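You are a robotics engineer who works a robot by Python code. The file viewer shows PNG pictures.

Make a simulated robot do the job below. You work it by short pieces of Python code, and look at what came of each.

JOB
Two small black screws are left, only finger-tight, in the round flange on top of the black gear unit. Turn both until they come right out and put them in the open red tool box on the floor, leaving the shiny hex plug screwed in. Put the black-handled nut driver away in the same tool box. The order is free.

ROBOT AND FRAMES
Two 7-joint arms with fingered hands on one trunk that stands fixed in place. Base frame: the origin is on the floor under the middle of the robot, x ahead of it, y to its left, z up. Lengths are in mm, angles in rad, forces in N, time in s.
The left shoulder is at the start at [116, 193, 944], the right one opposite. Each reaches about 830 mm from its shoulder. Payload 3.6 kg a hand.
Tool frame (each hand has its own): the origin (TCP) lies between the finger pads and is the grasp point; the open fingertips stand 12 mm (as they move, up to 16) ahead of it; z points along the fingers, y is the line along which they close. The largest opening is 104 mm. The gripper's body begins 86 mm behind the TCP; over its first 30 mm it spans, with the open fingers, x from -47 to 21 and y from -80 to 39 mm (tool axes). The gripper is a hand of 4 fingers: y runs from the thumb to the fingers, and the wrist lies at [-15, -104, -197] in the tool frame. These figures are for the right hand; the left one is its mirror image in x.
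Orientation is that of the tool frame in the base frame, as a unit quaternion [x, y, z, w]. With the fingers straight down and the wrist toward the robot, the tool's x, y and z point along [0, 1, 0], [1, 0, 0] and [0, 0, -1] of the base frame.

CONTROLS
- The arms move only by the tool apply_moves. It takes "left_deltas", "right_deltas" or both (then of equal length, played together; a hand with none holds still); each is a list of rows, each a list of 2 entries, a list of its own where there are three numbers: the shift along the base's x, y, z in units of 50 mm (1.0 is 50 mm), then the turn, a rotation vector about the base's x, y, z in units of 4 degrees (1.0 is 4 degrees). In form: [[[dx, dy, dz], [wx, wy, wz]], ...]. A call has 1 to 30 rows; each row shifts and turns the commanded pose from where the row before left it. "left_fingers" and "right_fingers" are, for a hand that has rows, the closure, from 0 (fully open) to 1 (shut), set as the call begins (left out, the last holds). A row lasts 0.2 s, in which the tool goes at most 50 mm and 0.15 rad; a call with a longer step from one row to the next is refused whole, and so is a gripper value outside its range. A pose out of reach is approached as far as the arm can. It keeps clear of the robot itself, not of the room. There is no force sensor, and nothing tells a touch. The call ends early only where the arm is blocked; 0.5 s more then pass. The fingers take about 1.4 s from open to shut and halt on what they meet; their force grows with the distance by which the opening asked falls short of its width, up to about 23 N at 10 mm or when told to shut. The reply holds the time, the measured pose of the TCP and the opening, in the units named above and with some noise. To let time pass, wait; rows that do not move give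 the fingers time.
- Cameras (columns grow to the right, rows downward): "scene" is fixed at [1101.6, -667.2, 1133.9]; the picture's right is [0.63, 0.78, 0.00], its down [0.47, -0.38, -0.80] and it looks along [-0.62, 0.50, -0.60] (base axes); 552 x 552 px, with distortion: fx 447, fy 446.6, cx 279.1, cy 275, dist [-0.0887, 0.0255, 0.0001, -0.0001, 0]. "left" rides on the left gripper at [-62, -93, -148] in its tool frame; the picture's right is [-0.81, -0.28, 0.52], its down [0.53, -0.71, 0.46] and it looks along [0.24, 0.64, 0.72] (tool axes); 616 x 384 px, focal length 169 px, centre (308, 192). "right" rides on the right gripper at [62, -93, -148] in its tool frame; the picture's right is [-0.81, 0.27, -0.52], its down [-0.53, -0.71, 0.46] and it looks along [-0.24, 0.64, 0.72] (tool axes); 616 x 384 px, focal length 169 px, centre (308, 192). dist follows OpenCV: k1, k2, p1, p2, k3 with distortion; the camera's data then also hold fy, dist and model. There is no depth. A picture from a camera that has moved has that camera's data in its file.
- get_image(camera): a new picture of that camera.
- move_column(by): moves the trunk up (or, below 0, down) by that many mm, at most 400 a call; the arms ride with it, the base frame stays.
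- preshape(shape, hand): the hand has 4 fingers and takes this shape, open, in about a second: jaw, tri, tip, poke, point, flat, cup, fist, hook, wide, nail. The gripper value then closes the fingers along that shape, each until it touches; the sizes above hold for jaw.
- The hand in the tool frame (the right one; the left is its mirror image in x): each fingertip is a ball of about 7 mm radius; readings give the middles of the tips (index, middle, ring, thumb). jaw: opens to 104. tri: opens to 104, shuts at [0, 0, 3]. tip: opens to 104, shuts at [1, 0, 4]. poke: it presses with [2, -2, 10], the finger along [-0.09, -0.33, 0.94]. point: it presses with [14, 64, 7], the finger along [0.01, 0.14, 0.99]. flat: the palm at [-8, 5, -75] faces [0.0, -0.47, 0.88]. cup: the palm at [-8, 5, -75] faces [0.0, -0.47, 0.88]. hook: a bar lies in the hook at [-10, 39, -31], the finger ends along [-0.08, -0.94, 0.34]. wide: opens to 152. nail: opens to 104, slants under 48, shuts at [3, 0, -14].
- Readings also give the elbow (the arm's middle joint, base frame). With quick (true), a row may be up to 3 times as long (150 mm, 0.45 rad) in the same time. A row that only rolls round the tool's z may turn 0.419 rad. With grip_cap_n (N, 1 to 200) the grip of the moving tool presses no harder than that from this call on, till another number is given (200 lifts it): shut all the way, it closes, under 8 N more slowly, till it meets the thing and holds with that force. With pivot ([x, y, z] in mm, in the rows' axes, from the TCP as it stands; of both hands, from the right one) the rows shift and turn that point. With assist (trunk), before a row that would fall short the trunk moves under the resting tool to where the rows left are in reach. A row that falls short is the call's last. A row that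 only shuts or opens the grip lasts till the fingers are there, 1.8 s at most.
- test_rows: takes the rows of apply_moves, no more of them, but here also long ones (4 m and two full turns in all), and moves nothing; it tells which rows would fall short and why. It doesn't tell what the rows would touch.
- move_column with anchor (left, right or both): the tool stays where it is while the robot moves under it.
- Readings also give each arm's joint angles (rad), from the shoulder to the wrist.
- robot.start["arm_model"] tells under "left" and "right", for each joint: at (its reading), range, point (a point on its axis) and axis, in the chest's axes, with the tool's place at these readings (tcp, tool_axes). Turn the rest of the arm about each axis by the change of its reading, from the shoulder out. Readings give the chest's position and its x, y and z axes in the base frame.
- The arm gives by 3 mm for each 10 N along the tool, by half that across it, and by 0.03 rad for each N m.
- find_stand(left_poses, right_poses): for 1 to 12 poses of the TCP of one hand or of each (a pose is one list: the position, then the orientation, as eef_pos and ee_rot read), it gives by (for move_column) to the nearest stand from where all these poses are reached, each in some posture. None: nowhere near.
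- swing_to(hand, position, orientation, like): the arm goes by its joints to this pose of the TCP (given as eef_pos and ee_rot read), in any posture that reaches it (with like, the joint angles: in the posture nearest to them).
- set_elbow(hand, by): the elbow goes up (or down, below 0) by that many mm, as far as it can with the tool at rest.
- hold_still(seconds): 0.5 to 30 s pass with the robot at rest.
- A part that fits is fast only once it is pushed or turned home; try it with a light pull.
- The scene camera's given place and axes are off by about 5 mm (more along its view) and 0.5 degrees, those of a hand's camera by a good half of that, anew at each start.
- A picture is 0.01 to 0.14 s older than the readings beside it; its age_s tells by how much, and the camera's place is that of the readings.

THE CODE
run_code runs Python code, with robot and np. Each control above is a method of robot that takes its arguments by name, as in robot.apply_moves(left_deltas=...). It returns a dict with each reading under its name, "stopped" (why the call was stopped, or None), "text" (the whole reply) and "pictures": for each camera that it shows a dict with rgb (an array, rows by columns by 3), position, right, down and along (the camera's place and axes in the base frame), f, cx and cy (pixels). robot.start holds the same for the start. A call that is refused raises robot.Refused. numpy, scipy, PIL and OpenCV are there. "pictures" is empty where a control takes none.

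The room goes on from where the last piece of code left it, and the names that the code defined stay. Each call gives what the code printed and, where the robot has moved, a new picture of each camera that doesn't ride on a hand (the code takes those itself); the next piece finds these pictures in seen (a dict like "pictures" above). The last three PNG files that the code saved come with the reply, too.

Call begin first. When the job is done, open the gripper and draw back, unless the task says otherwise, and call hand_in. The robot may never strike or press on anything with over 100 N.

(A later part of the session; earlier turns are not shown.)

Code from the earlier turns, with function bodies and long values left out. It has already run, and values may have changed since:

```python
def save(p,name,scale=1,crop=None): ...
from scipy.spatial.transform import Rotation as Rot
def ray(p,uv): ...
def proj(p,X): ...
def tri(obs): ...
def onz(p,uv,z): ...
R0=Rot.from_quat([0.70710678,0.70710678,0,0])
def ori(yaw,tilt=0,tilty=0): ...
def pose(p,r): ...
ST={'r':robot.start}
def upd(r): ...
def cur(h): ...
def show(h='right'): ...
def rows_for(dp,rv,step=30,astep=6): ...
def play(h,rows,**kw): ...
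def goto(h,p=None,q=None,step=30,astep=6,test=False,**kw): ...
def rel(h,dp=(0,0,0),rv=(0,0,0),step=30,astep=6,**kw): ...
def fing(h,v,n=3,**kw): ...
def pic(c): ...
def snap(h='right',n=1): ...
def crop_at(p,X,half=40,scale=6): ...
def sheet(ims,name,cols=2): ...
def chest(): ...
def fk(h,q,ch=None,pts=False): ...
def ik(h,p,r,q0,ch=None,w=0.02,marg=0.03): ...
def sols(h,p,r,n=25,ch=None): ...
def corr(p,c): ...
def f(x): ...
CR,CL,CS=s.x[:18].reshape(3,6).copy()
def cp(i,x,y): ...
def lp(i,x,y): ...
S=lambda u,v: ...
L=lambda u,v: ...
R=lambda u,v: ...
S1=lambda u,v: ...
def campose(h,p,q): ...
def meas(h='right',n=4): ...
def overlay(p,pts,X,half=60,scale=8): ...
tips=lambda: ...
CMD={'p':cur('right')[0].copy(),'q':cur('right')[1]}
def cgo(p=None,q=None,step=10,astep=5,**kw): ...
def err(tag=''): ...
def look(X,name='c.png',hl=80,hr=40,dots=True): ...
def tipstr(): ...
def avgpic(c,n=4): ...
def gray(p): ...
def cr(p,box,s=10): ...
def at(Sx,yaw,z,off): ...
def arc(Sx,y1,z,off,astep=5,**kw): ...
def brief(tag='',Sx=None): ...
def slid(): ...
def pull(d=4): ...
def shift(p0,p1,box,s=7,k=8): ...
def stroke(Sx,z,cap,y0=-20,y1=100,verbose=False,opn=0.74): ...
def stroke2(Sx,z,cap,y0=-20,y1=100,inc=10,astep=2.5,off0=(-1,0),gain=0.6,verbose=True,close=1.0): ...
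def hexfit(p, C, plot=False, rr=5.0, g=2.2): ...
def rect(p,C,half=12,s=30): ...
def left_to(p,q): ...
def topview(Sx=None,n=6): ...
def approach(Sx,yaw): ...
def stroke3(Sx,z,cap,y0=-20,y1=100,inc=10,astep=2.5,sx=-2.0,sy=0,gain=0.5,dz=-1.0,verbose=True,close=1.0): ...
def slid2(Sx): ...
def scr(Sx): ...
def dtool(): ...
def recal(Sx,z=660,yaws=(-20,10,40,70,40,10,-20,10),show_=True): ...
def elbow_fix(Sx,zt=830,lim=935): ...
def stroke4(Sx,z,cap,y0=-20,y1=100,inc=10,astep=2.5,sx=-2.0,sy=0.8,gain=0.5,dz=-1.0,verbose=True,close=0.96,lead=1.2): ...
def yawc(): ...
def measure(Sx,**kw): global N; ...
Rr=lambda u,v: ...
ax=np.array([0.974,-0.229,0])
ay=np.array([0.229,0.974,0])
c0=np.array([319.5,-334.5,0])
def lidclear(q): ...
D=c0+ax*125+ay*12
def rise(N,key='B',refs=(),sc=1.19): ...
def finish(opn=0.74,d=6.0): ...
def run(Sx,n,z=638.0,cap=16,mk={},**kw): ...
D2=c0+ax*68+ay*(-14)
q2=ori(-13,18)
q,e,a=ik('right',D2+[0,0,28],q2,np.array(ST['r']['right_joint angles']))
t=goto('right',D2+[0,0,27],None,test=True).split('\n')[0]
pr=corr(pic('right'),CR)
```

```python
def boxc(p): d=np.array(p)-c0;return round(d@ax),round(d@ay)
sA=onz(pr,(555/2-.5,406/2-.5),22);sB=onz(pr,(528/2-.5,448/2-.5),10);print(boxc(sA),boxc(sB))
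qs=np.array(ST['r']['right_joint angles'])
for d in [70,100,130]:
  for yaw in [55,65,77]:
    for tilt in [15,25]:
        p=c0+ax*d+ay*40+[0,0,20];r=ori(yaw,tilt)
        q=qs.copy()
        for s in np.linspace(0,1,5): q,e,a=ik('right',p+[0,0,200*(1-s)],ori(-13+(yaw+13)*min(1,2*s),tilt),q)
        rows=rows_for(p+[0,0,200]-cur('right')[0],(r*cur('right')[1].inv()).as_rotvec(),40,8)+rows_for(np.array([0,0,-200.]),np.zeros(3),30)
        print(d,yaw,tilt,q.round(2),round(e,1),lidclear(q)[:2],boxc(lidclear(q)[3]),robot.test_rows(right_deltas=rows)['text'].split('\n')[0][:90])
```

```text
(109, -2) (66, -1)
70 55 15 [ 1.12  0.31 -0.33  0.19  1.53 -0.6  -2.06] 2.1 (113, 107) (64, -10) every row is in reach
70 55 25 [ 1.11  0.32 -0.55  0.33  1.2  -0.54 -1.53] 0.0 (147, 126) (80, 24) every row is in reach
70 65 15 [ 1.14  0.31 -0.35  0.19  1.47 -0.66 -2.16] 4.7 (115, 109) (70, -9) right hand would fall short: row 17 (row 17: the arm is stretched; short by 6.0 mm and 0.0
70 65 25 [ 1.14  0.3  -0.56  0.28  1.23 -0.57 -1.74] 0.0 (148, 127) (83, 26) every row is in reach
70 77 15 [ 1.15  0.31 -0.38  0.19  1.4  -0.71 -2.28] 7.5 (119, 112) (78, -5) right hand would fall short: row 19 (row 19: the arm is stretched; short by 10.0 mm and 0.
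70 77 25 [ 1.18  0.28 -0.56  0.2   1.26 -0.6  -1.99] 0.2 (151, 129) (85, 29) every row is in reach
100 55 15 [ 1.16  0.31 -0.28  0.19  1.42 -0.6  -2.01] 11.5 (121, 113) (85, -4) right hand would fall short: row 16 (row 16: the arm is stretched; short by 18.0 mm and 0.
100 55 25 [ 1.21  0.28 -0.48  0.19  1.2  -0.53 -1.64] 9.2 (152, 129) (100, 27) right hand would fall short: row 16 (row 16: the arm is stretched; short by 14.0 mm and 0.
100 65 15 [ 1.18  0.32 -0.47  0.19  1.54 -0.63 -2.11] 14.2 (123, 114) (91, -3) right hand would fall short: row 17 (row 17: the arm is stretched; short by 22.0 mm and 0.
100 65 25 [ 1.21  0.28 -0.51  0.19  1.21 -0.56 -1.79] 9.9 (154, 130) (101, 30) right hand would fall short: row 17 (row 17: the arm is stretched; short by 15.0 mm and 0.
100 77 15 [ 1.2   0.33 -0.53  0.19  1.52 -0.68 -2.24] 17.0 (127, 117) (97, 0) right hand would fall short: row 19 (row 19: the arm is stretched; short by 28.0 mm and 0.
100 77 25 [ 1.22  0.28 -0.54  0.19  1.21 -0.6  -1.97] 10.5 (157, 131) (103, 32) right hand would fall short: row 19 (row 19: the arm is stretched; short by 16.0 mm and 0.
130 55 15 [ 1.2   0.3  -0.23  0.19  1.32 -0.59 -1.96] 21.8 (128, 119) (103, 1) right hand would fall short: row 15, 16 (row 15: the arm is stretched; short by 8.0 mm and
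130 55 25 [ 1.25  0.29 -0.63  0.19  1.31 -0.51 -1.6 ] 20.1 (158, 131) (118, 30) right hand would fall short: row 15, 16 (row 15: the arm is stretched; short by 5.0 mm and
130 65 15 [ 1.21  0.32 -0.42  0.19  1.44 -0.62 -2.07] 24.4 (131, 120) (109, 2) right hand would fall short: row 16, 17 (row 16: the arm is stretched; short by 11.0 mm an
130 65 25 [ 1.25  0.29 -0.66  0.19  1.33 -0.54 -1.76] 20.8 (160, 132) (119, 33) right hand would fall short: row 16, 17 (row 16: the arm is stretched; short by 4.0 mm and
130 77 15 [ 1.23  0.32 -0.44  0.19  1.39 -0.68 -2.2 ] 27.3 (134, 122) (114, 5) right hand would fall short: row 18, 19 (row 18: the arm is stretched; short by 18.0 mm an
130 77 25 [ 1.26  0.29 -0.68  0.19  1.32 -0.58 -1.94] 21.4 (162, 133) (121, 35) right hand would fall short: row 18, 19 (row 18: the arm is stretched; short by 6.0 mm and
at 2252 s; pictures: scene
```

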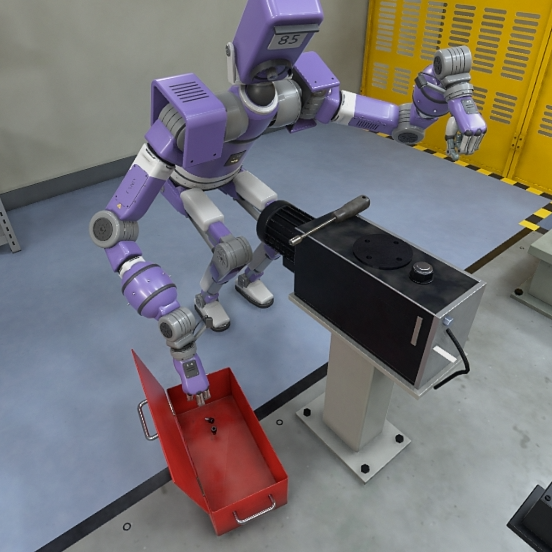

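```python
cgo(D+[0,0,300],ori(-13,5),step=25);cgo([540,-340,450],ori(-5),step=25)
upd(robot.move_column(by=120));show();CMD['p'],CMD['q']=cur('right')
cgo([600,-280,760],ori(5),step=25);show()
fing('right',0.4,4)
DV=[]
cgo([600,-60,760],ori(10),step=25);show();upd(robot.hold_still(seconds=0.5));DV.append(corr(pic('right'),CR))
t=goto('right',[530,-20,730],ori(0),test=True);print(t.split('\n')[0])
if t.startswith('every'):
    cgo([530,-20,730],ori(0),step=20);show();upd(robot.hold_still(seconds=0.5));DV.append(corr(pic('right'),CR))
DV.append(corr(pic('left'),CL))
cs4=[crop_at(p,[520,-25,635],100,4) for p in DV]+[crop_at(corr(pic('scene'),CS),[520,-45,635],50,8)];print([c[1] for c in cs4])
sheet([c[0] for c in cs4],'c.png')
```

```text
t 2258.2 right [ 539.8 -340.4  569.7] ypr [-5.1  0.1  0.4] w 22.5 j [ 0.81  0.98 -0.08  2.05  0.69 -1.26  0.56] elb [168.4, -449.6, 714.0] trunk [-125.0, 411.0]
t 2260.5 right [ 599.9 -281.4  760. ] ypr [ 5.1  0.1 -0.2] w 22.5 j [ 1.62  0.84 -0.32  1.94  0.93 -1.75  0.43] elb [310.8, -419.8, 768.2] trunk [-125.0, 411.0]
t 2264.3 right [599.1 -61.1 760.6] ypr [ 9.8 -0.1 -0.3] w 63.7 j [ 1.93  0.46 -0.82  1.95  0.78 -1.84  0.84] elb [403.8, -308.9, 793.8] trunk [-125.0, 411.0]
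every row is in reach
t 2266.2 right [528.8 -21.3 728.5] ypr [ 0.3 -0.5 -0.2] w 63.7 j [ 2.1   0.47 -1.19  2.17  0.86 -1.89  1.42] elb [418.0, -307.1, 832.1] trunk [-125.0, 411.0]
[(102, 184), (169, 150), (420, 54), (284, 166)]
at 2267 s; pictures: scene, c.png
```

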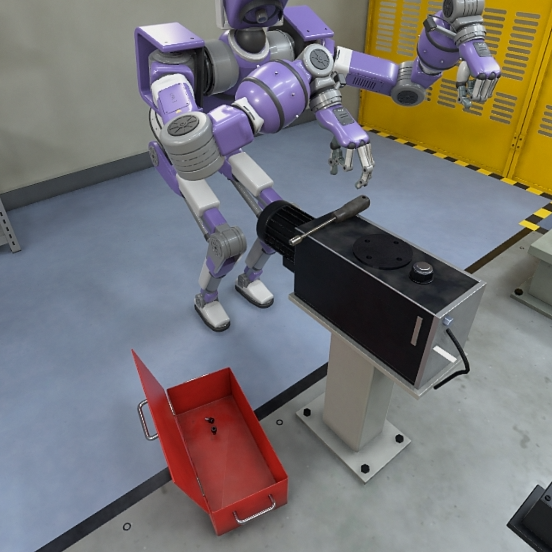

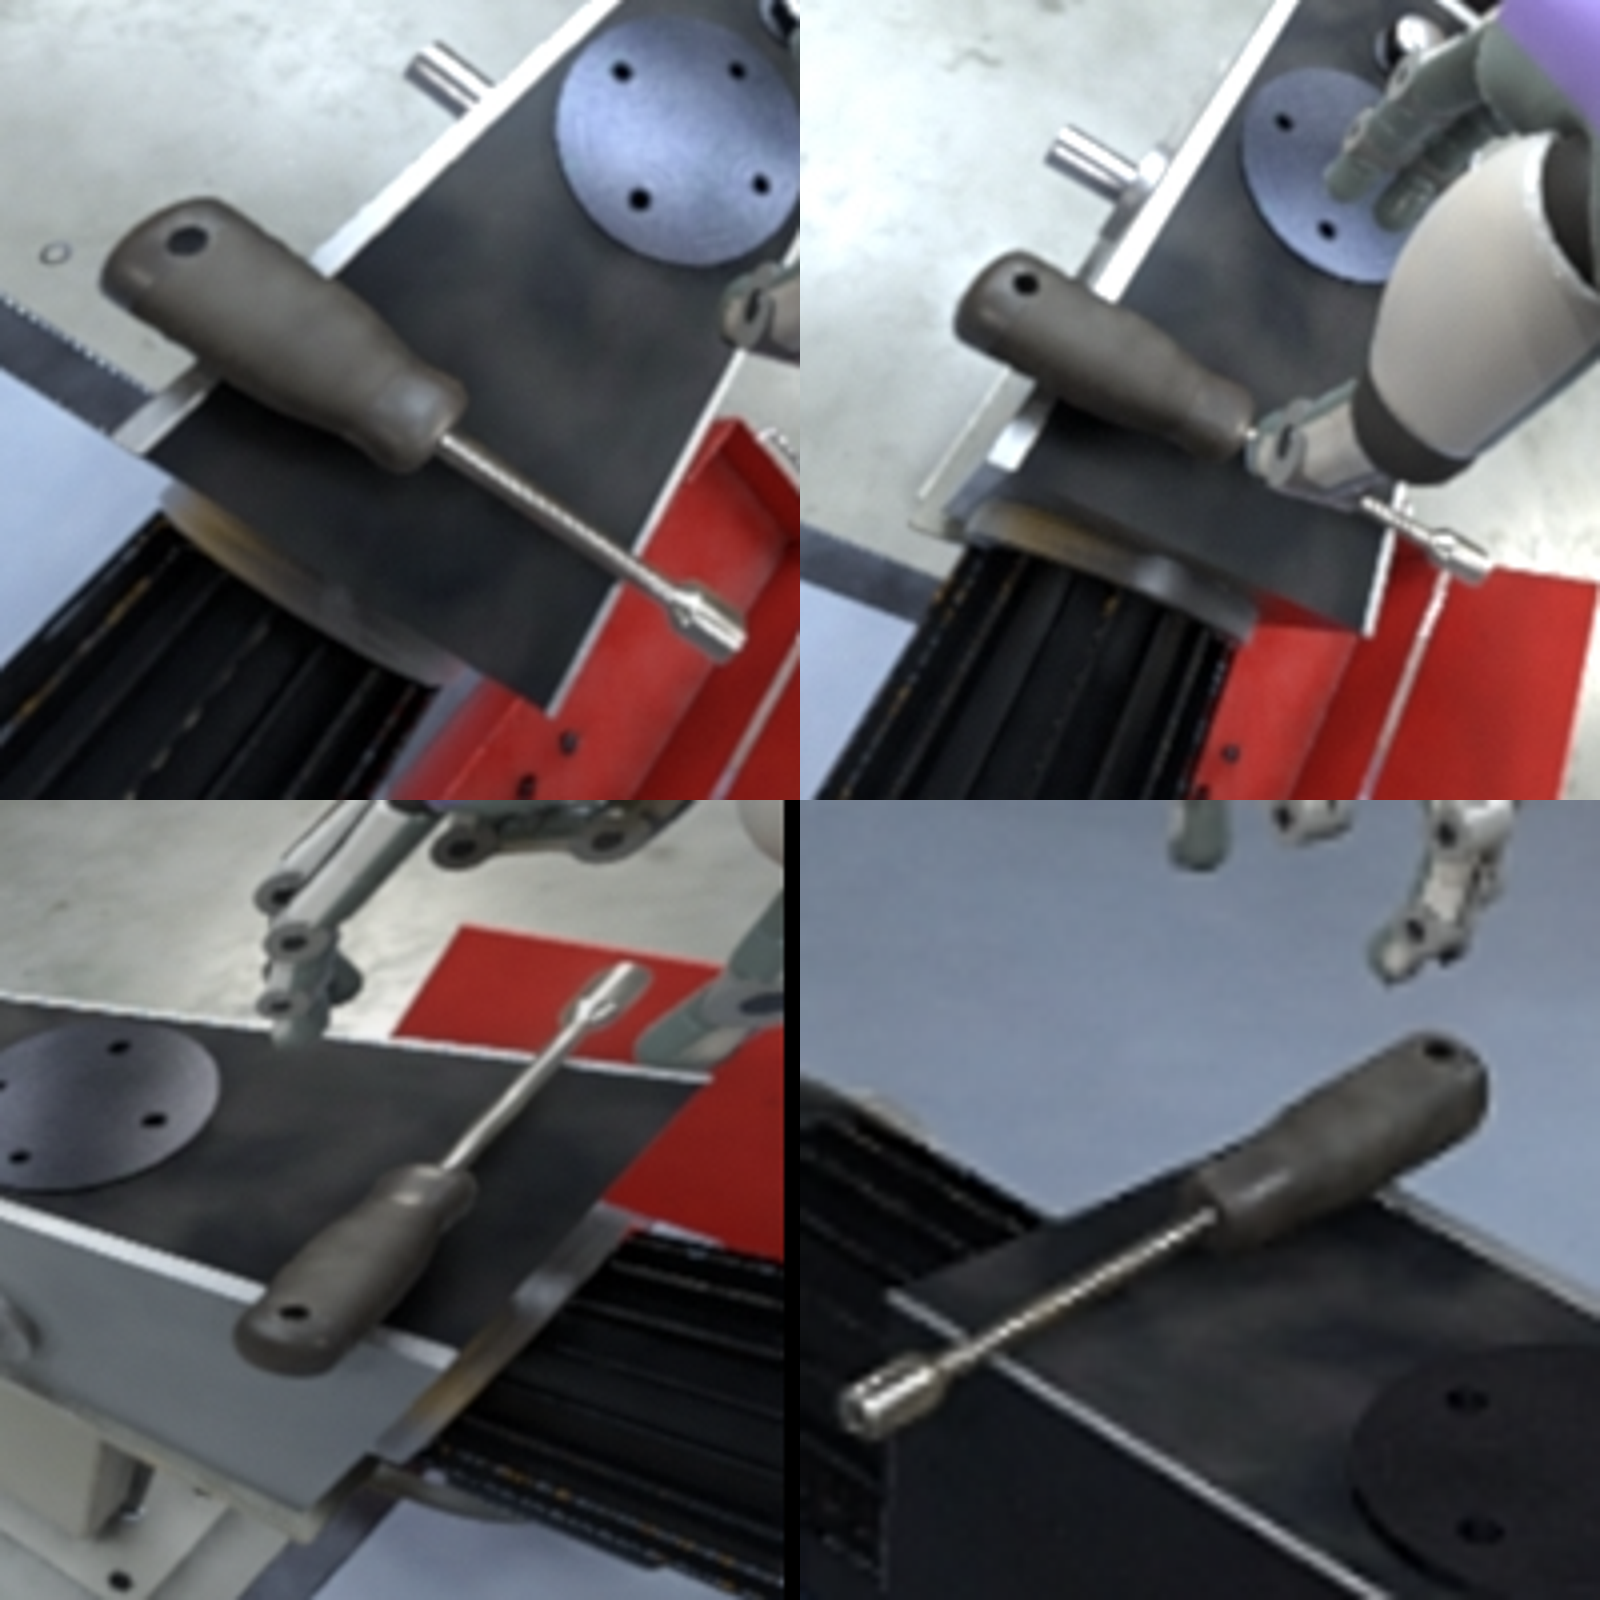

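```python
o4=[c[1] for c in cs4];SCc=corr(pic('scene'),CS)
def dv(i,x,y):
    s=8 if i==3 else 4;return ((DV+[SCc])[i],(o4[i][0]+x/s-.5,o4[i][1]+y/s-.5))
hole=tri([dv(0,188,240),dv(1,225,284),dv(2,293,512),dv(3,640,248)]);print('hole',hole)
neck=tri([dv(0,438,440),dv(1,440,432),dv(2,442,372),dv(3,415,415)]);print('neck',neck)
tip=tri([dv(0,733,647),dv(1,684,570),dv(2,635,168),dv(3,58,612)]);print('tip',tip)
u_=(neck[0]-tip[0]);u_/=np.linalg.norm(u_);print(u_,np.degrees(np.arcsin(u_[2])))
def near_axis(o):
    p,d=ray(*o);M=np.array([u_,-d]).T;s=np.linalg.lstsq(M,p-neck[0],rcond=None)[0];X=neck[0]+u_*s[0];return round(s[0]),round(float(np.linalg.norm(X-(p+d*s[1]))),1)
for o in [dv(0,330,278),dv(0,240,400),dv(0,400,352),dv(0,335,440),dv(0,140,215),dv(1,310,302),dv(1,255,395),dv(3,560,272),dv(3,600,385),dv(3,680,255)]: print(near_axis(o))
G=neck[0]+u_*40;print(G)
for yaw,tx,ty in [(0,0,0),(0,10,0),(0,10,-10),(0,10,10),(0,0,-10),(0,0,10)]:
    r=ori(yaw,tx,ty);q,e,a=ik('right',G,r,np.array(ST['r']['right_joint angles']));print(yaw,tx,ty,(r.apply([-15,-104,-197])).round(0),q.round(2),round(e,1),goto('right',G,r,test=True).split('\n')[0][:100])
```

```text
hole (array([520.7,  47.8, 653.7]), [0.9, 0.3, 0.3, 0.8])
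neck (array([518.2, -41.8, 632.5]), [1.3, 0.7, 2.2, 2.9])
tip (array([ 517.3, -168.6,  619.9]), [1.1, 1.3, 1.1, 2.7])
[0.00706283 0.99507434 0.09887963] 5.67465805191606
(59, 15.8)
(52, 18.4)
(28, 11.2)
(25, 14.3)
(107, 1.8)
(65, 14.8)
(63, 18.1)
(69, 13.0)
(62, 20.4)
(110, 0.9)
[518.48251322  -1.99702653 636.45518506]
0 0 0 [-104.  -15.  197.] [ 1.94  0.45 -1.37  2.15  0.63 -1.78  1.5 ] 0.0 every row is in reach
0 10 0 [-68. -15. 212.] [ 1.95  0.43 -1.29  2.04  0.82 -1.77  1.41] 0.0 every row is in reach
0 10 -10 [-68.  19. 212.] [ 2.01  0.33 -1.36  1.96  0.82 -1.89  1.37] 0.0 every row is in reach
0 10 10 [-69. -49. 207.] [ 1.87  0.53 -1.22  2.1   0.82 -1.64  1.45] 0.0 every row is in reach
0 0 -10 [-104.   19.  197.] [ 2.01  0.34 -1.44  2.07  0.65 -1.91  1.46] 0.0 every row is in reach
0 0 10 [-104.  -49.  191.] [ 1.86  0.55 -1.29  2.21  0.61 -1.62  1.52] 0.0 every row is in reach
at 2267 s; pictures: scene
```

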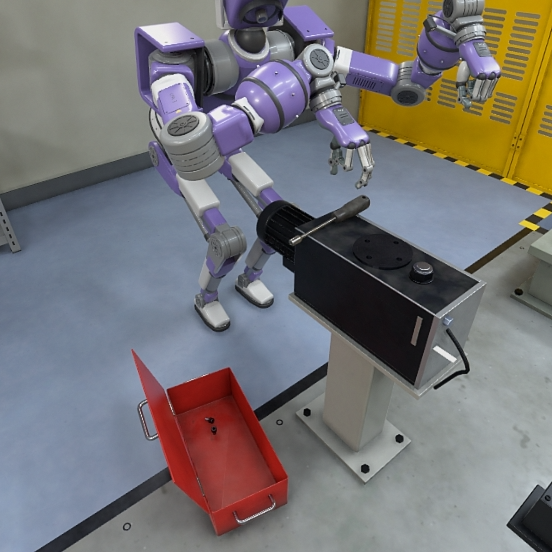

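```python
G=np.array([519.5,7,637.3]);qG=ori(0,5,-10);pG=G-qG.apply([0,0,3.0])
fing('right',0.45,3)
cgo(pG+[0,0,45],qG,step=15,astep=3);err()
CMD['p']=CMD['p']+0.7*(cur('right')[0]-CMD['p'])
cgo(pG,qG,step=6);err();print(tipstr())
_=look(G,hl=80,hr=80)
```

```text
t 2268.9 p [521.8   5.  686.6] dp [ 2.  -2.5  1.4] yaw -0.2 dr [-0.3 -0.2 -0.2] w 56.5 j [ 2.31  0.32 -1.53  2.01  1.   -1.81  1.54] -125.0 [117.1, 0.6, 900.7]
 t 2270.9 p [520.    8.  640.2] dp [ 0.2  0.5 -0. ] yaw -0.0 dr [-0.2 -0.4  0. ] w 56.5 j [ 2.24  0.32 -1.61  2.    0.9  -1.75  1.58] -125.0 [117.2, 0.7, 900.7]
[9.0, 35.8, 3.6] [-8.3, 35.4, 4.5] [-0.1, -36.3, 3.2]
at 2271 s; pictures: scene, c.png
```

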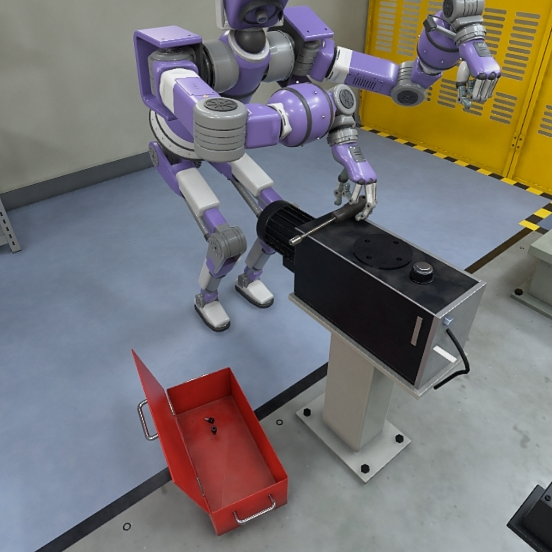

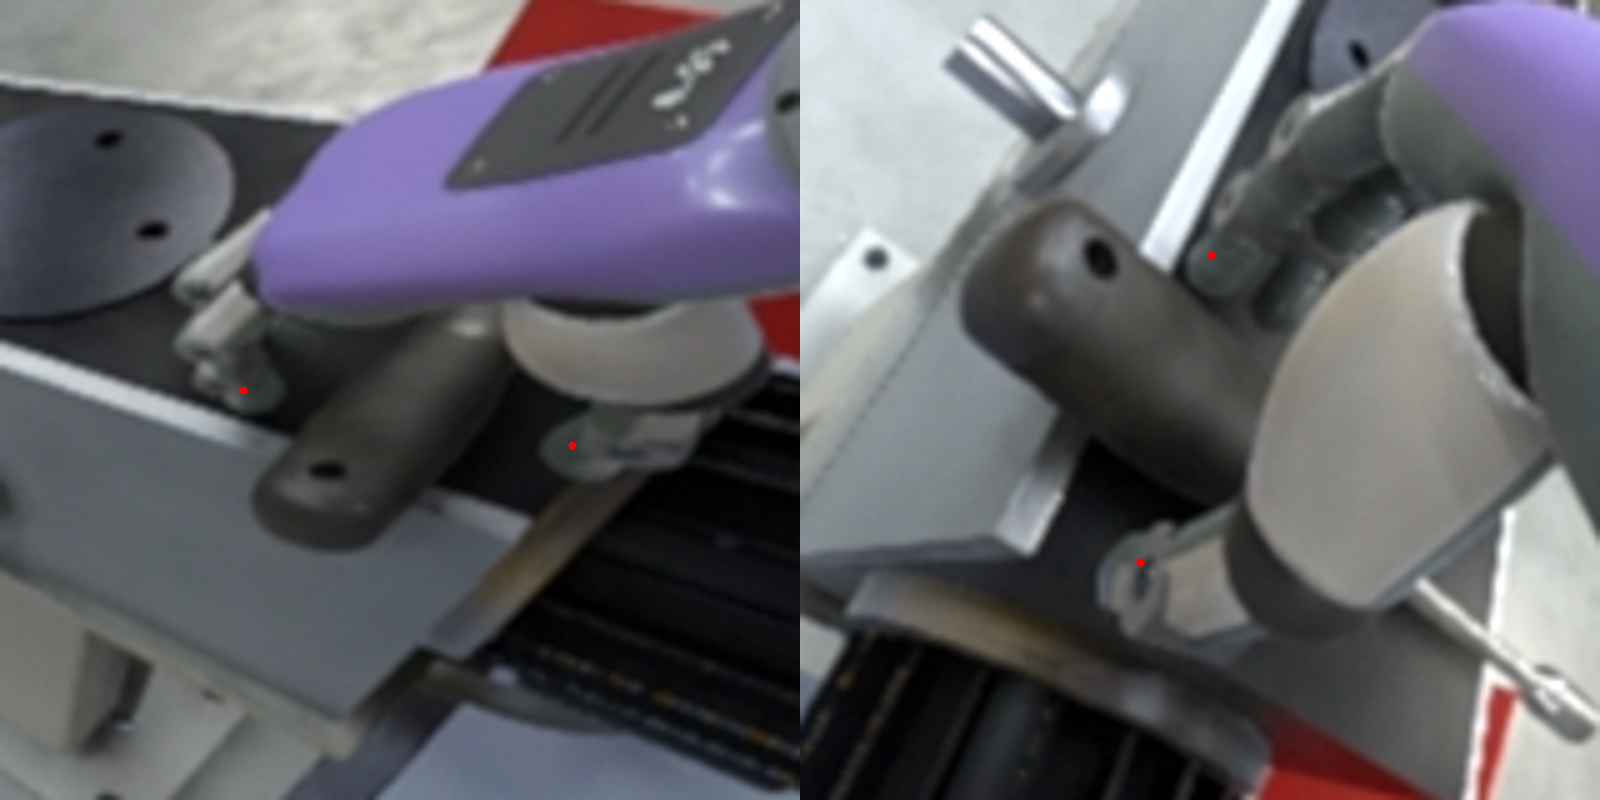

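```python
cgo(pG-[0,0,1.5],None)
r=fing('right',1.0,8,grip_cap_n=20);err();print(tipstr())
ims=look(G,None,hl=80,hr=80,dots=False)[0]
cgo(CMD['p']+[0,0,15],None,step=3);cgo(CMD['p']+[0,0,30],None,step=6);upd(robot.hold_still(seconds=1));err();print(tipstr())
ims+=look(G+[0,0,45],None,hl=80,hr=80,dots=False)[0]
sheet([i.resize((700,700)) for i in ims],'c.png')
```

```text
t 2274.4 p [519.8   8.  638.3] dp [ 0.   0.5 -0.4] yaw -0.0 dr [-0.2 -0.4  0. ] w 23.1 j [ 2.23  0.31 -1.62  2.    0.9  -1.75  1.58] -125.0 [117.2, 0.7, 900.7]
[8.8, 19.1, 4.0] [-8.5, 18.8, 4.1] [0.2, -21.0, 3.8]
 t 2278.2 p [517.9   8.1 684.5] dp [-1.9  0.6  0.8] yaw -0.0 dr [-0.1 -0.3 -0. ] w 22.7 j [ 2.33  0.32 -1.57  2.01  1.01 -1.78  1.57] -125.0 [115.9, 0.6, 903.0]
[8.8, 19.1, 4.0] [-8.8, 19.5, 4.5] [0.2, -21.0, 3.8]
at 2278 s; pictures: scene, c.png
```

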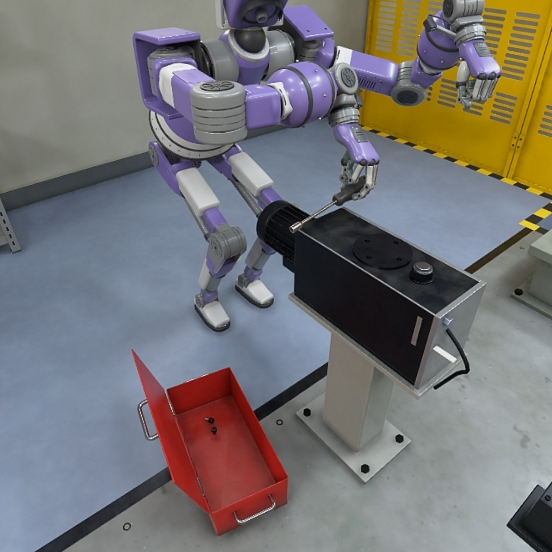

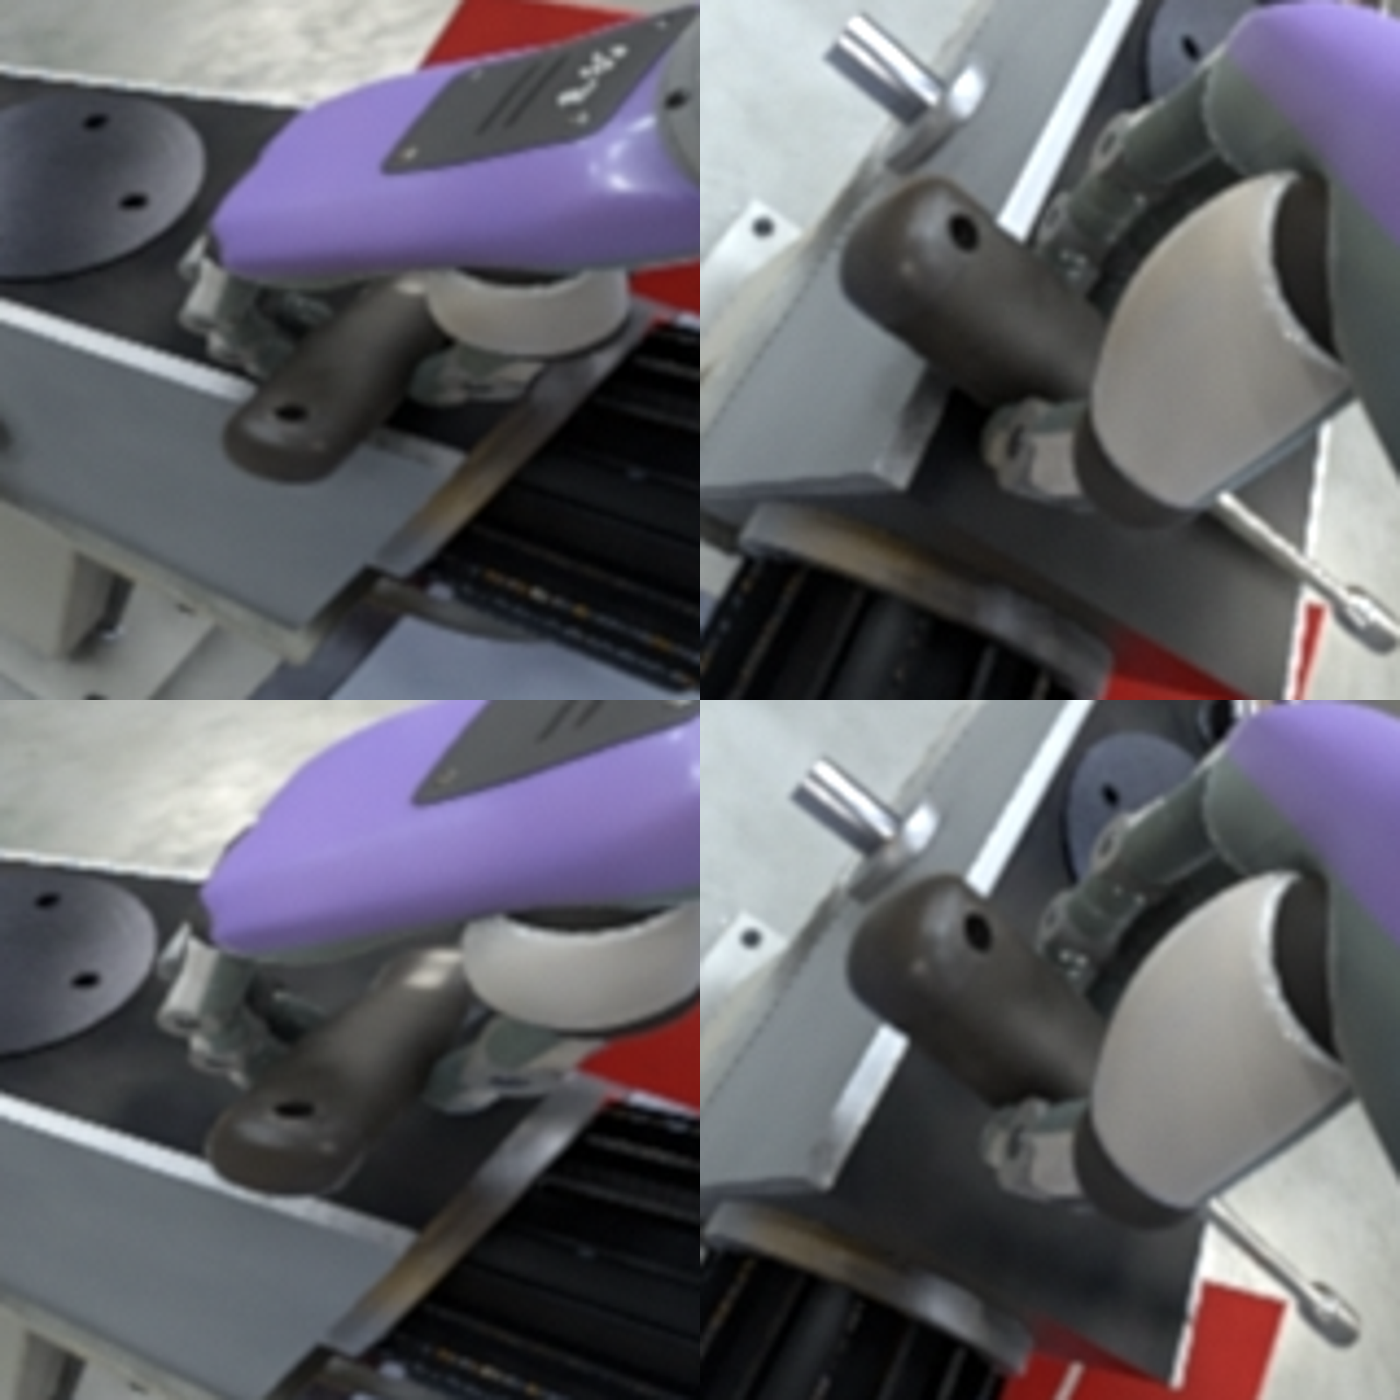

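```python
p1=corr(pic('right'),CR);s1=corr(pic('scene'),CS)
upd(robot.hold_still(seconds=8))
p2=corr(pic('right'),CR);s2=corr(pic('scene'),CS);print(tipstr(),ST['r']['right_grip_width'])
Xc=np.array([518,-60,665.])
cs5=[crop_at(p1,Xc,100,4),crop_at(p2,Xc,100,4),crop_at(s1,Xc,50,8),crop_at(s2,Xc,50,8)];print([c[1] for c in cs5])
sheet([c[0] for c in cs5],'c.png')
```

```text
[9.2, 19.3, 4.0] [-9.1, 17.6, 3.6] [0.8, -22.1, 3.0] 23.4
[(232, 154), (232, 154), (279, 156), (279, 156)]
at 2286 s; pictures: scene, c.png
```

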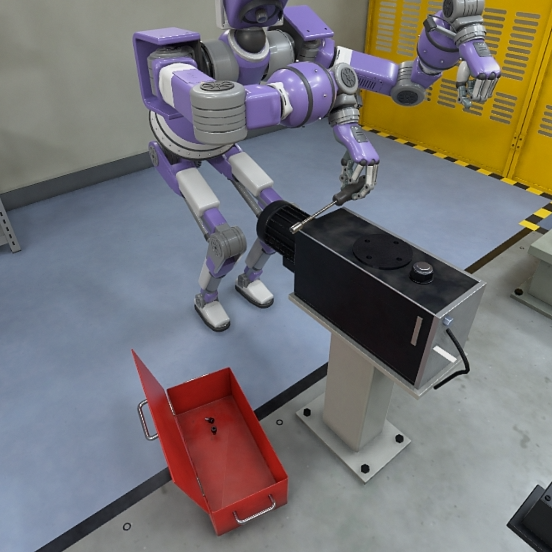

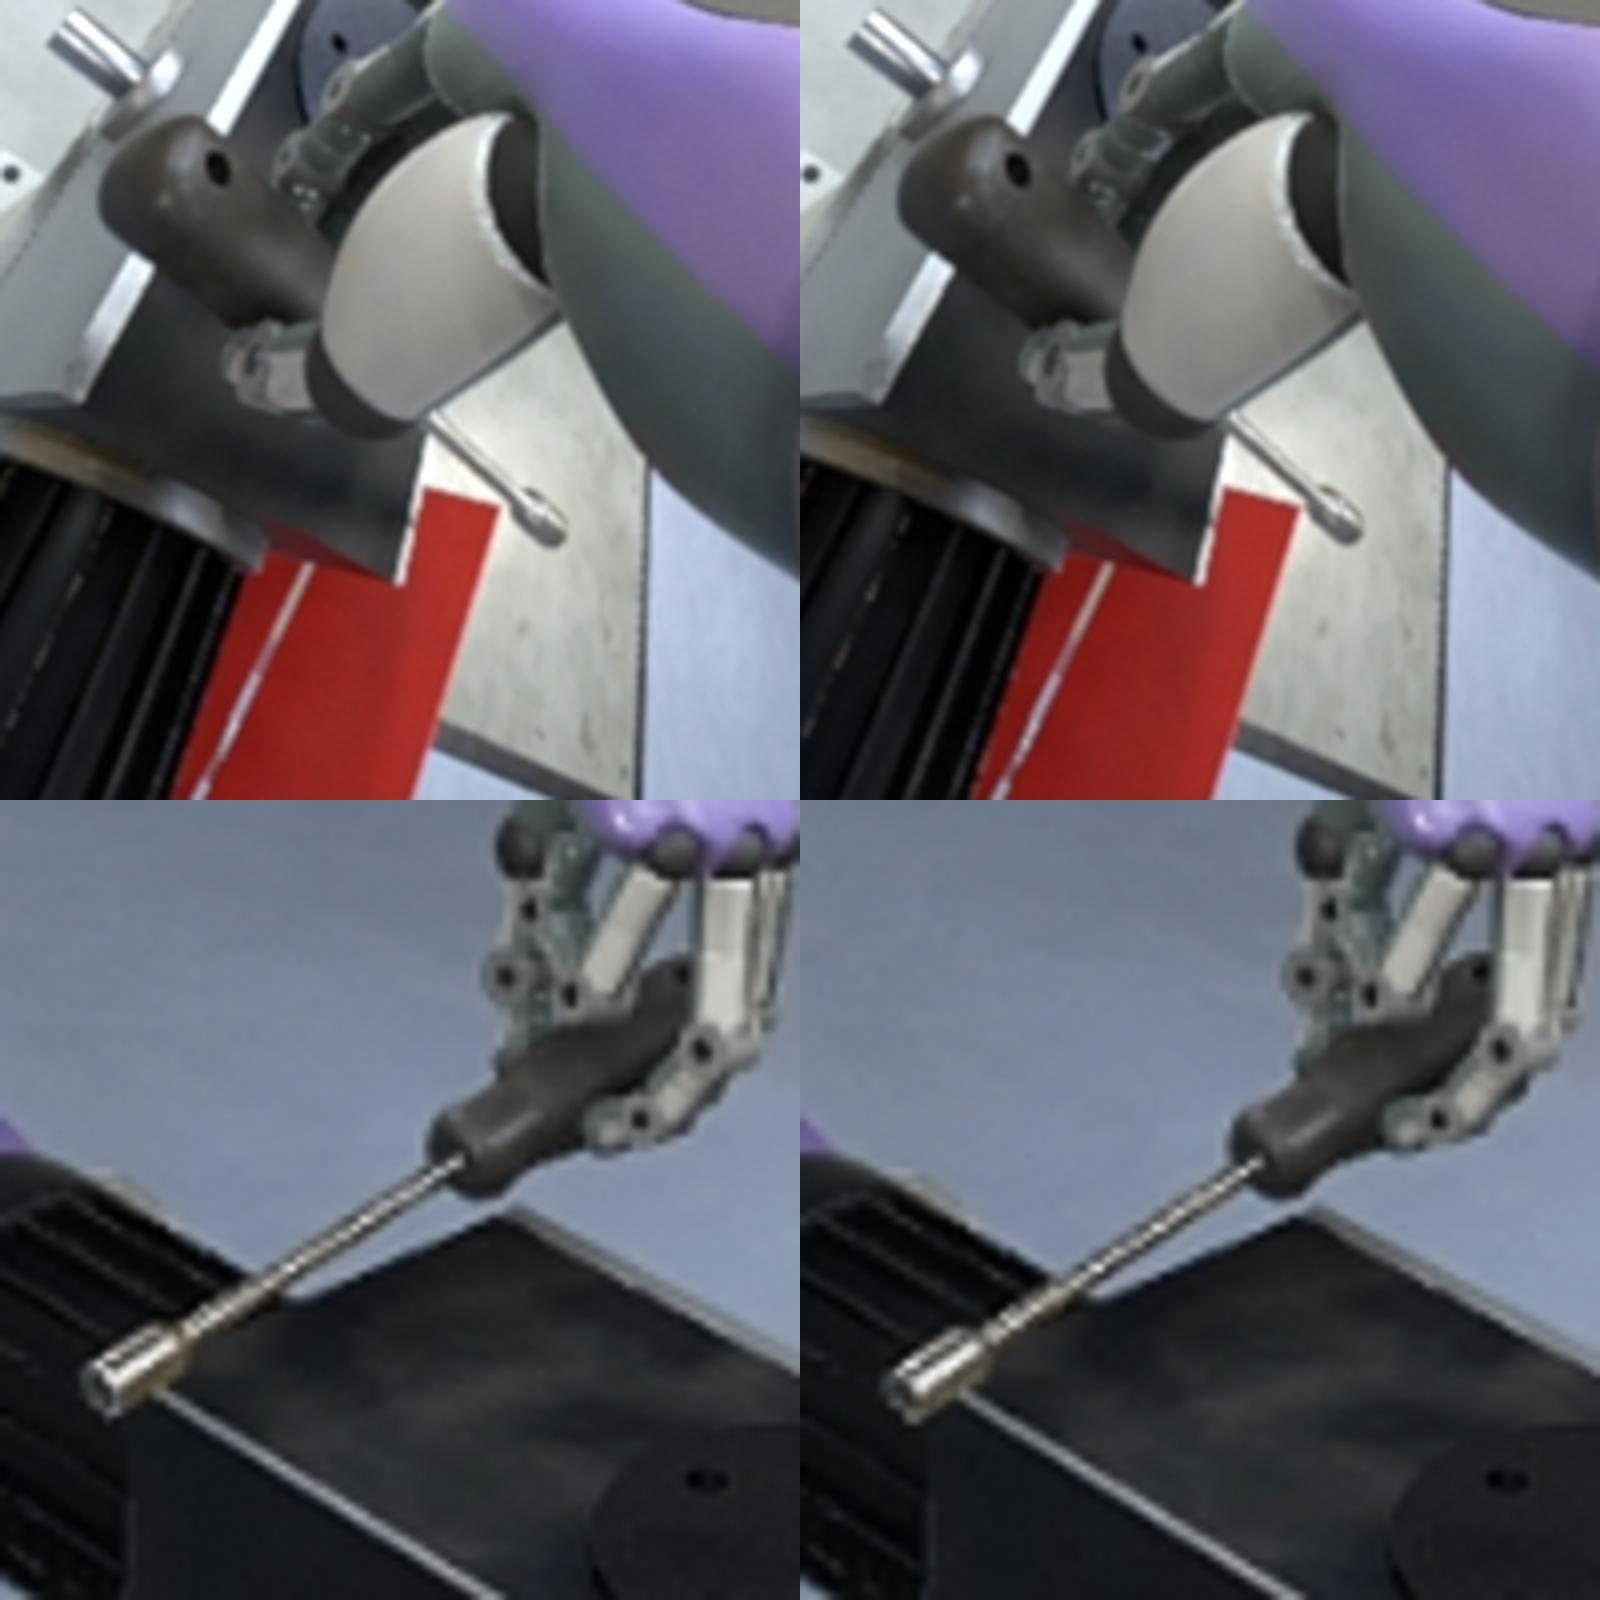

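```python
o5=[c[1] for c in cs5]
def pt(p,i,x,y,s): return (p,(o5[i][0]+x/s-.5,o5[i][1]+y/s-.5))
tipW=tri([pt(p2,1,552,535,4),pt(s2,3,102,595,8)]);holeW=tri([pt(p2,1,218,170,4),pt(s2,3,681,172,8)]);print(tipW,holeW)
p,q=cur('right');tipT=q.inv().apply(tipW[0]-p);holeT=q.inv().apply(holeW[0]-p);print(tipT.round(1),holeT.round(1))
endT=np.array([0,0,2.])+(np.array([0,0,2.])-tipT)/np.linalg.norm(tipT)*60
def place_ori(yaw,tilt,roll): return Rot.from_euler('z',yaw,degrees=True)*R0*Rot.from_euler('y',-roll,degrees=True)*Rot.from_euler('x',tilt,degrees=True)
hand_pts=dict(knI=(21,42,-90),knI2=(21,35,-105),knR=(-47,40,-90),pipI=(18,47,-32),pipM=(-18,47,-32),bodyX=(24,0,-110),bodyX2=(21,-80,-116),bodyR=(-47,-80,-116),cam=(62,-93,-148),wrist=(-15,-104,-197),tip=tipT,end=endT,idx=(9,20,4),mid=(-9,20,4),th=(0,-21,3))
qP=place_ori(76,12,15);pP=c0+ax*84+ay*23+[0,0,23]
for k,v in hand_pts.items():
    X=pP+qP.apply(v);print(k,boxc(X),round(X[2]))
cgo(CMD['p']+[0,0,50],None,step=10)
cgo([600,-260,735],ori(20,5,-10),step=15,astep=3);show()
e=ST['r']['right_elbow'][2];upd(robot.set_elbow(hand='right',by=float(760-e)));show();CMD['p'],CMD['q']=cur('right')
```

```text
(array([ 517.8, -167.4,  648.6]), [2.1, 2.1]) (array([518.3,  44.2, 702.2]), [1.5, 1.5])
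[-166.4    2.9   65.9] [ 32.6  -1.1 -23.7]
knI (44, 83) 94
knI2 (40, 80) 110
knR (110, 81) 112
pipI (62, 76) 39
pipM (97, 76) 48
bodyX (33, 47) 121
bodyX2 (29, -30) 143
bodyR (95, -31) 161
cam (-19, -36) 165
wrist (42, -37) 234
tip (262, 10) 3
end (25, 27) 27
idx (78, 42) 13
mid (95, 42) 18
th (83, 2) 24
t 2291.7 right [ 598.4 -260.9  736.7] ypr [ 20.1   4.8 -10.2] w 23.4 j [ 2.43  1.12 -1.53  1.93  1.26 -1.24  0.45] elb [294.3, -461.8, 907.3] trunk [-125.0, 411.0]
t 2293.6 right [ 600.3 -259.6  735.1] ypr [ 20.1   4.8 -10.2] w 23.5 j [ 1.65  0.79 -0.43  1.93  0.91 -1.77  0.18] elb [322.7, -408.1, 764.6] trunk [-125.0, 411.0]
at 2294 s; pictures: scene
```

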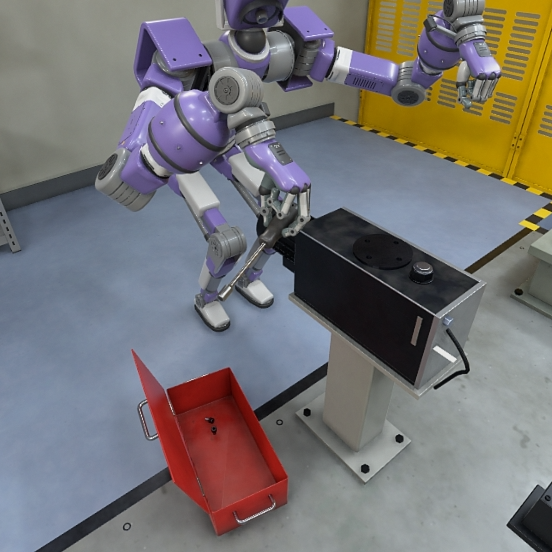

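```python
def drv_check(name='c.png'):
    p,q=cur('right');pr=corr(pic('right'),CR);sc=corr(pic('scene'),CS)
    T=p+q.apply(tipT);H=p+q.apply(holeT);M=p+q.apply(tipT*0.35)
    sheet([overlay(pr,[T,H],M,100,4),overlay(sc,[T,H],M,80,5)],name);print(tipstr(),ST['r']['right_grip_width'])
    return pr,sc
_=drv_check()
```

```text
[8.8, 17.7, 2.7] [-9.1, 17.6, 3.6] [0.8, -22.1, 3.0] 23.5
at 2294 s; pictures: c.png
```

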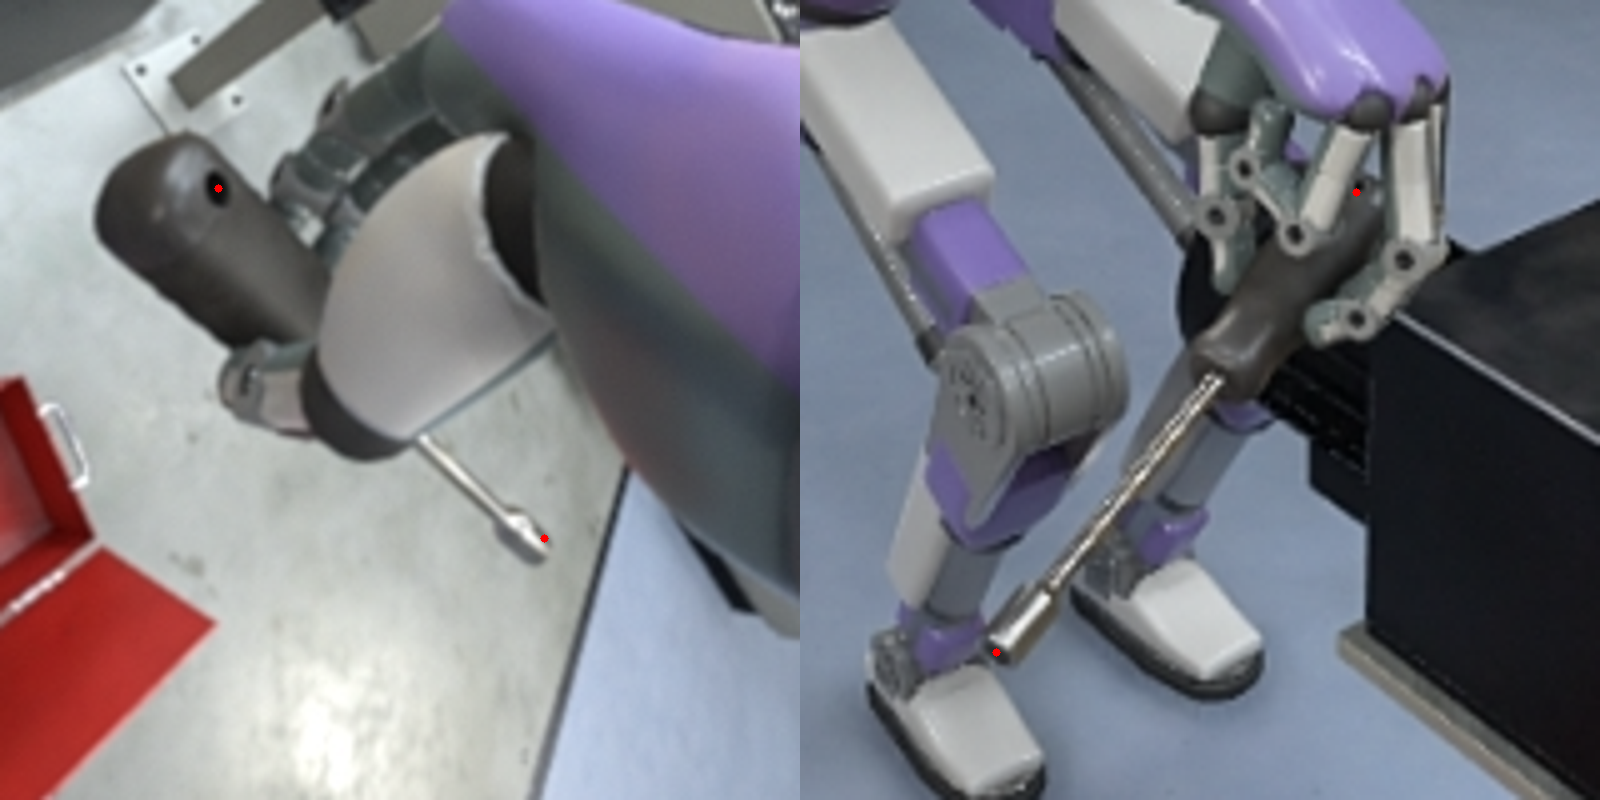

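```python
for p_,q_ in [([570,-320,640],place_ori(45,8,12)),([510,-330,570],place_ori(70,12,15))]:
    t=goto('right',p_,q_,test=True).split('\n')[0];print(t)
    assert t.startswith('every')
    cgo(p_,q_,step=15,astep=3);show()
upd(robot.move_column(by=-125));show();CMD['p'],CMD['q']=cur('right')
t=goto('right',pP+[0,0,300],qP,test=True).split('\n')[0];print(t);assert t.startswith('every')
cgo(pP+[0,0,300],qP,step=15,astep=3);show()
print(goto('right',pP,qP,test=True).split('\n')[0])
q=np.array(ST['r']['right_joint angles'])
for z in [200,100,50,0]:
    q,e,a=ik('right',pP+[0,0,z],qP,q);print(z,q.round(2),round(e,1),lidclear(q))
_=drv_check()
```

```text
every row is in reach
t 2295.7 right [ 567.6 -321.3  639. ] ypr [ 43.4   7.9 -11.8] w 23.9 j [ 1.27  1.01 -0.3   1.89  1.15 -1.42 -0.37] elb [240.2, -450.2, 751.7] trunk [-125.0, 411.0]
every row is in reach
t 2297.9 right [ 507.9 -328.1  570.7] ypr [ 66.7  11.7 -15. ] w 23.1 j [ 0.92  1.17 -0.23  1.98  1.31 -1.18 -0.83] elb [178.8, -478.1, 762.6] trunk [-125.0, 411.0]
t 2299.9 right [ 507.1 -329.1  445.7] ypr [ 66.6  11.8 -15. ] w 23.1 j [ 0.78  1.29 -0.16  2.06  1.33 -1.03 -0.79] elb [187.6, -489.2, 683.7] trunk [0.0, 536.0]
every row is in reach
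t 2302.5 right [ 409.1 -333.2  323.7] ypr [ 73.2  11.4 -15.6] w 23.1 j [ 0.2   1.3  -0.09  2.05  1.2  -0.58 -0.99] elb [135.5, -491.9, 689.5] trunk [0.0, 536.0]
every row is in reach
200 [ 0.46  1.   -0.34  1.74  1.16 -0.61 -1.26] 0.0 (167, 140, array([ 124., -451.,  598.]), array([ 352., -381.,  434.]))
100 [ 0.64  0.73 -0.43  1.3   1.32 -0.56 -1.69] 0.0 (114, 111, array([ 142., -394.,  533.]), array([ 352., -381.,  334.]))
50 [ 0.74  0.57 -0.4   0.98  1.46 -0.57 -2.03] 0.0 (100, 98, array([ 165., -354.,  504.]), array([ 352., -381.,  284.]))
0 [ 1.    0.36 -0.22  0.34  1.66 -0.64 -2.64] 0.0 (85, 84, array([ 241., -297.,  488.]), array([ 352., -381.,  234.]))
[8.0, 19.1, 3.8] [-9.9, 18.2, 4.0] [-0.2, -22.4, 2.6] 23.1
at 2303 s; pictures: scene, c.png
```

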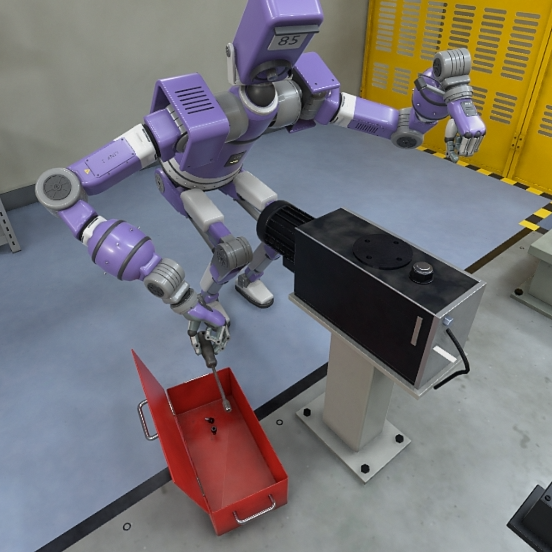

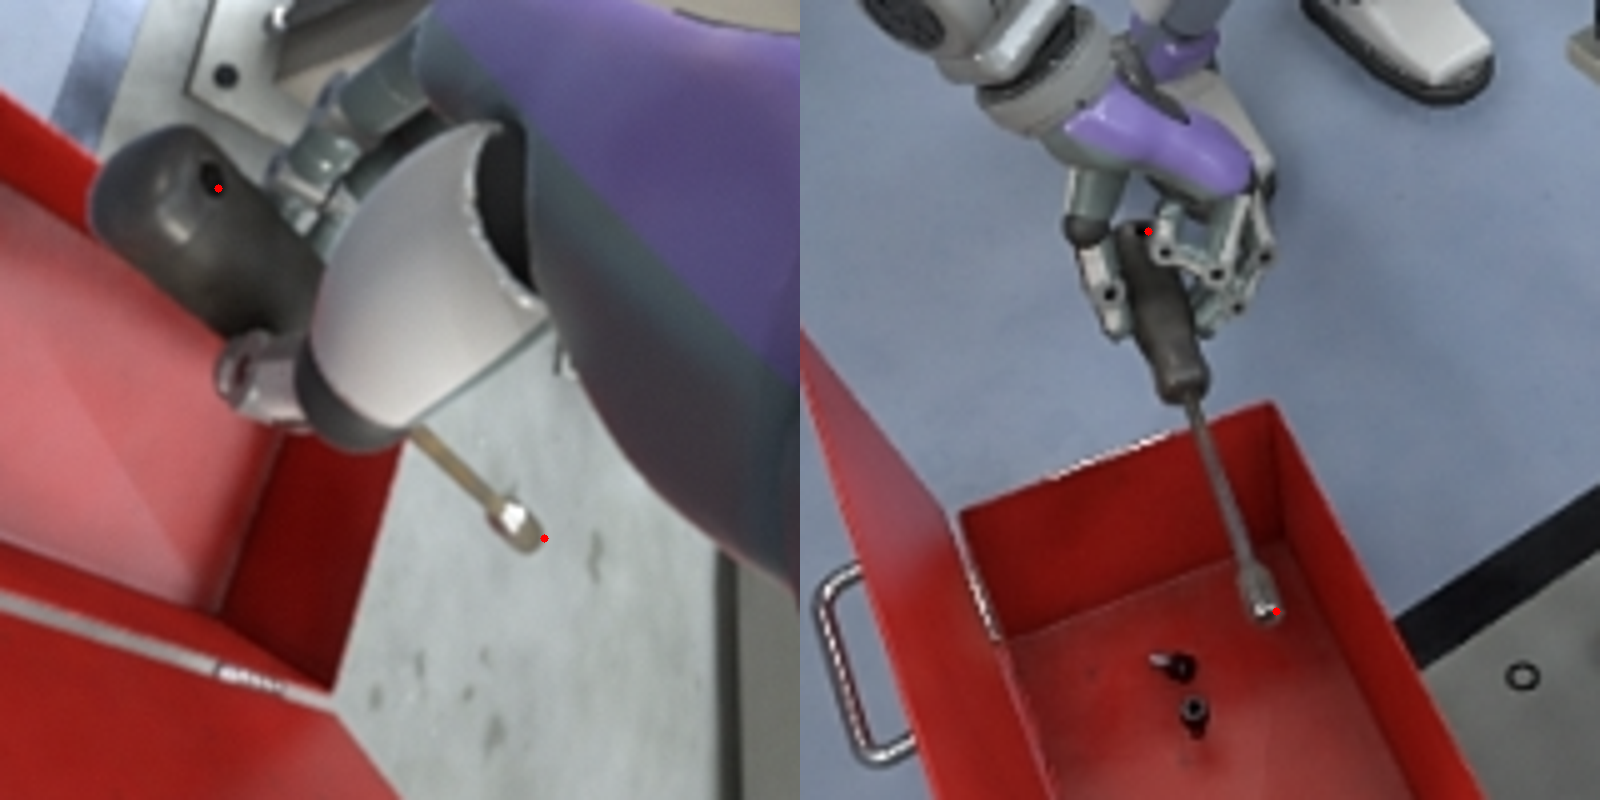

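```python
upd(robot.set_elbow(hand='right',by=-70));show();CMD['p'],CMD['q']=cur('right')
for z in [200,130,70]:
    t=goto('right',pP+[0,0,z],qP,test=True).split('\n')[0];assert t.startswith('every'),t
    cgo(pP+[0,0,z],qP,step=12);err();print(boxc(cur('right')[0]),lidclear(np.array(ST['r']['right_joint angles']))[:2])
    CMD['p']=CMD['p']+0.5*(cur('right')[0]-CMD['p'])
print(goto('right',pP,qP,test=True).split('\n')[0])
save(pic('scene'),'s.png',3.5,(80,230,340,540));save(pic('right'),'r.png',2)
```

```text
t 2303.5 right [ 408.7 -333.2  323.8] ypr [ 73.2  11.3 -15.4] w 23.1 j [ 0.2   0.98  0.13  2.05  1.16 -0.9  -1.19] elb [84.9, -453.5, 616.9] trunk [0.0, 536.0]
 t 2305.6 p [ 404.3 -330.2  220.5] dp [-2.3  1.1 -2.5] yaw 72.6 dr [-0.2 -0.3 -0.1] w 23.1 j [ 0.39  0.83 -0.13  1.74  1.11 -0.76 -1.38] 0.0 [148.5, 1.0, 788.6]
(82, 24) (166, 141)
 t 2307.2 p [ 406.9 -329.7  151.9] dp [ 0.3  1.6 -1.1] yaw 72.8 dr [-0.1 -0.2 -0. ] w 23.1 j [ 0.53  0.71 -0.25  1.44  1.19 -0.68 -1.61] 0.0 [148.4, 1.0, 788.6]
(84, 25) (126, 122)
 t 2308.6 p [ 407.8 -331.6   92.1] dp [ 1.2 -0.3 -0.9] yaw 72.8 dr [ 0.  -0.3  0. ] w 23.1 j [ 0.67  0.58 -0.3   1.11  1.33 -0.62 -1.92] 0.0 [148.4, 1.0, 788.6]
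(85, 23) (107, 105)
every row is in reach
at 2309 s; pictures: scene, s.png, r.png
```

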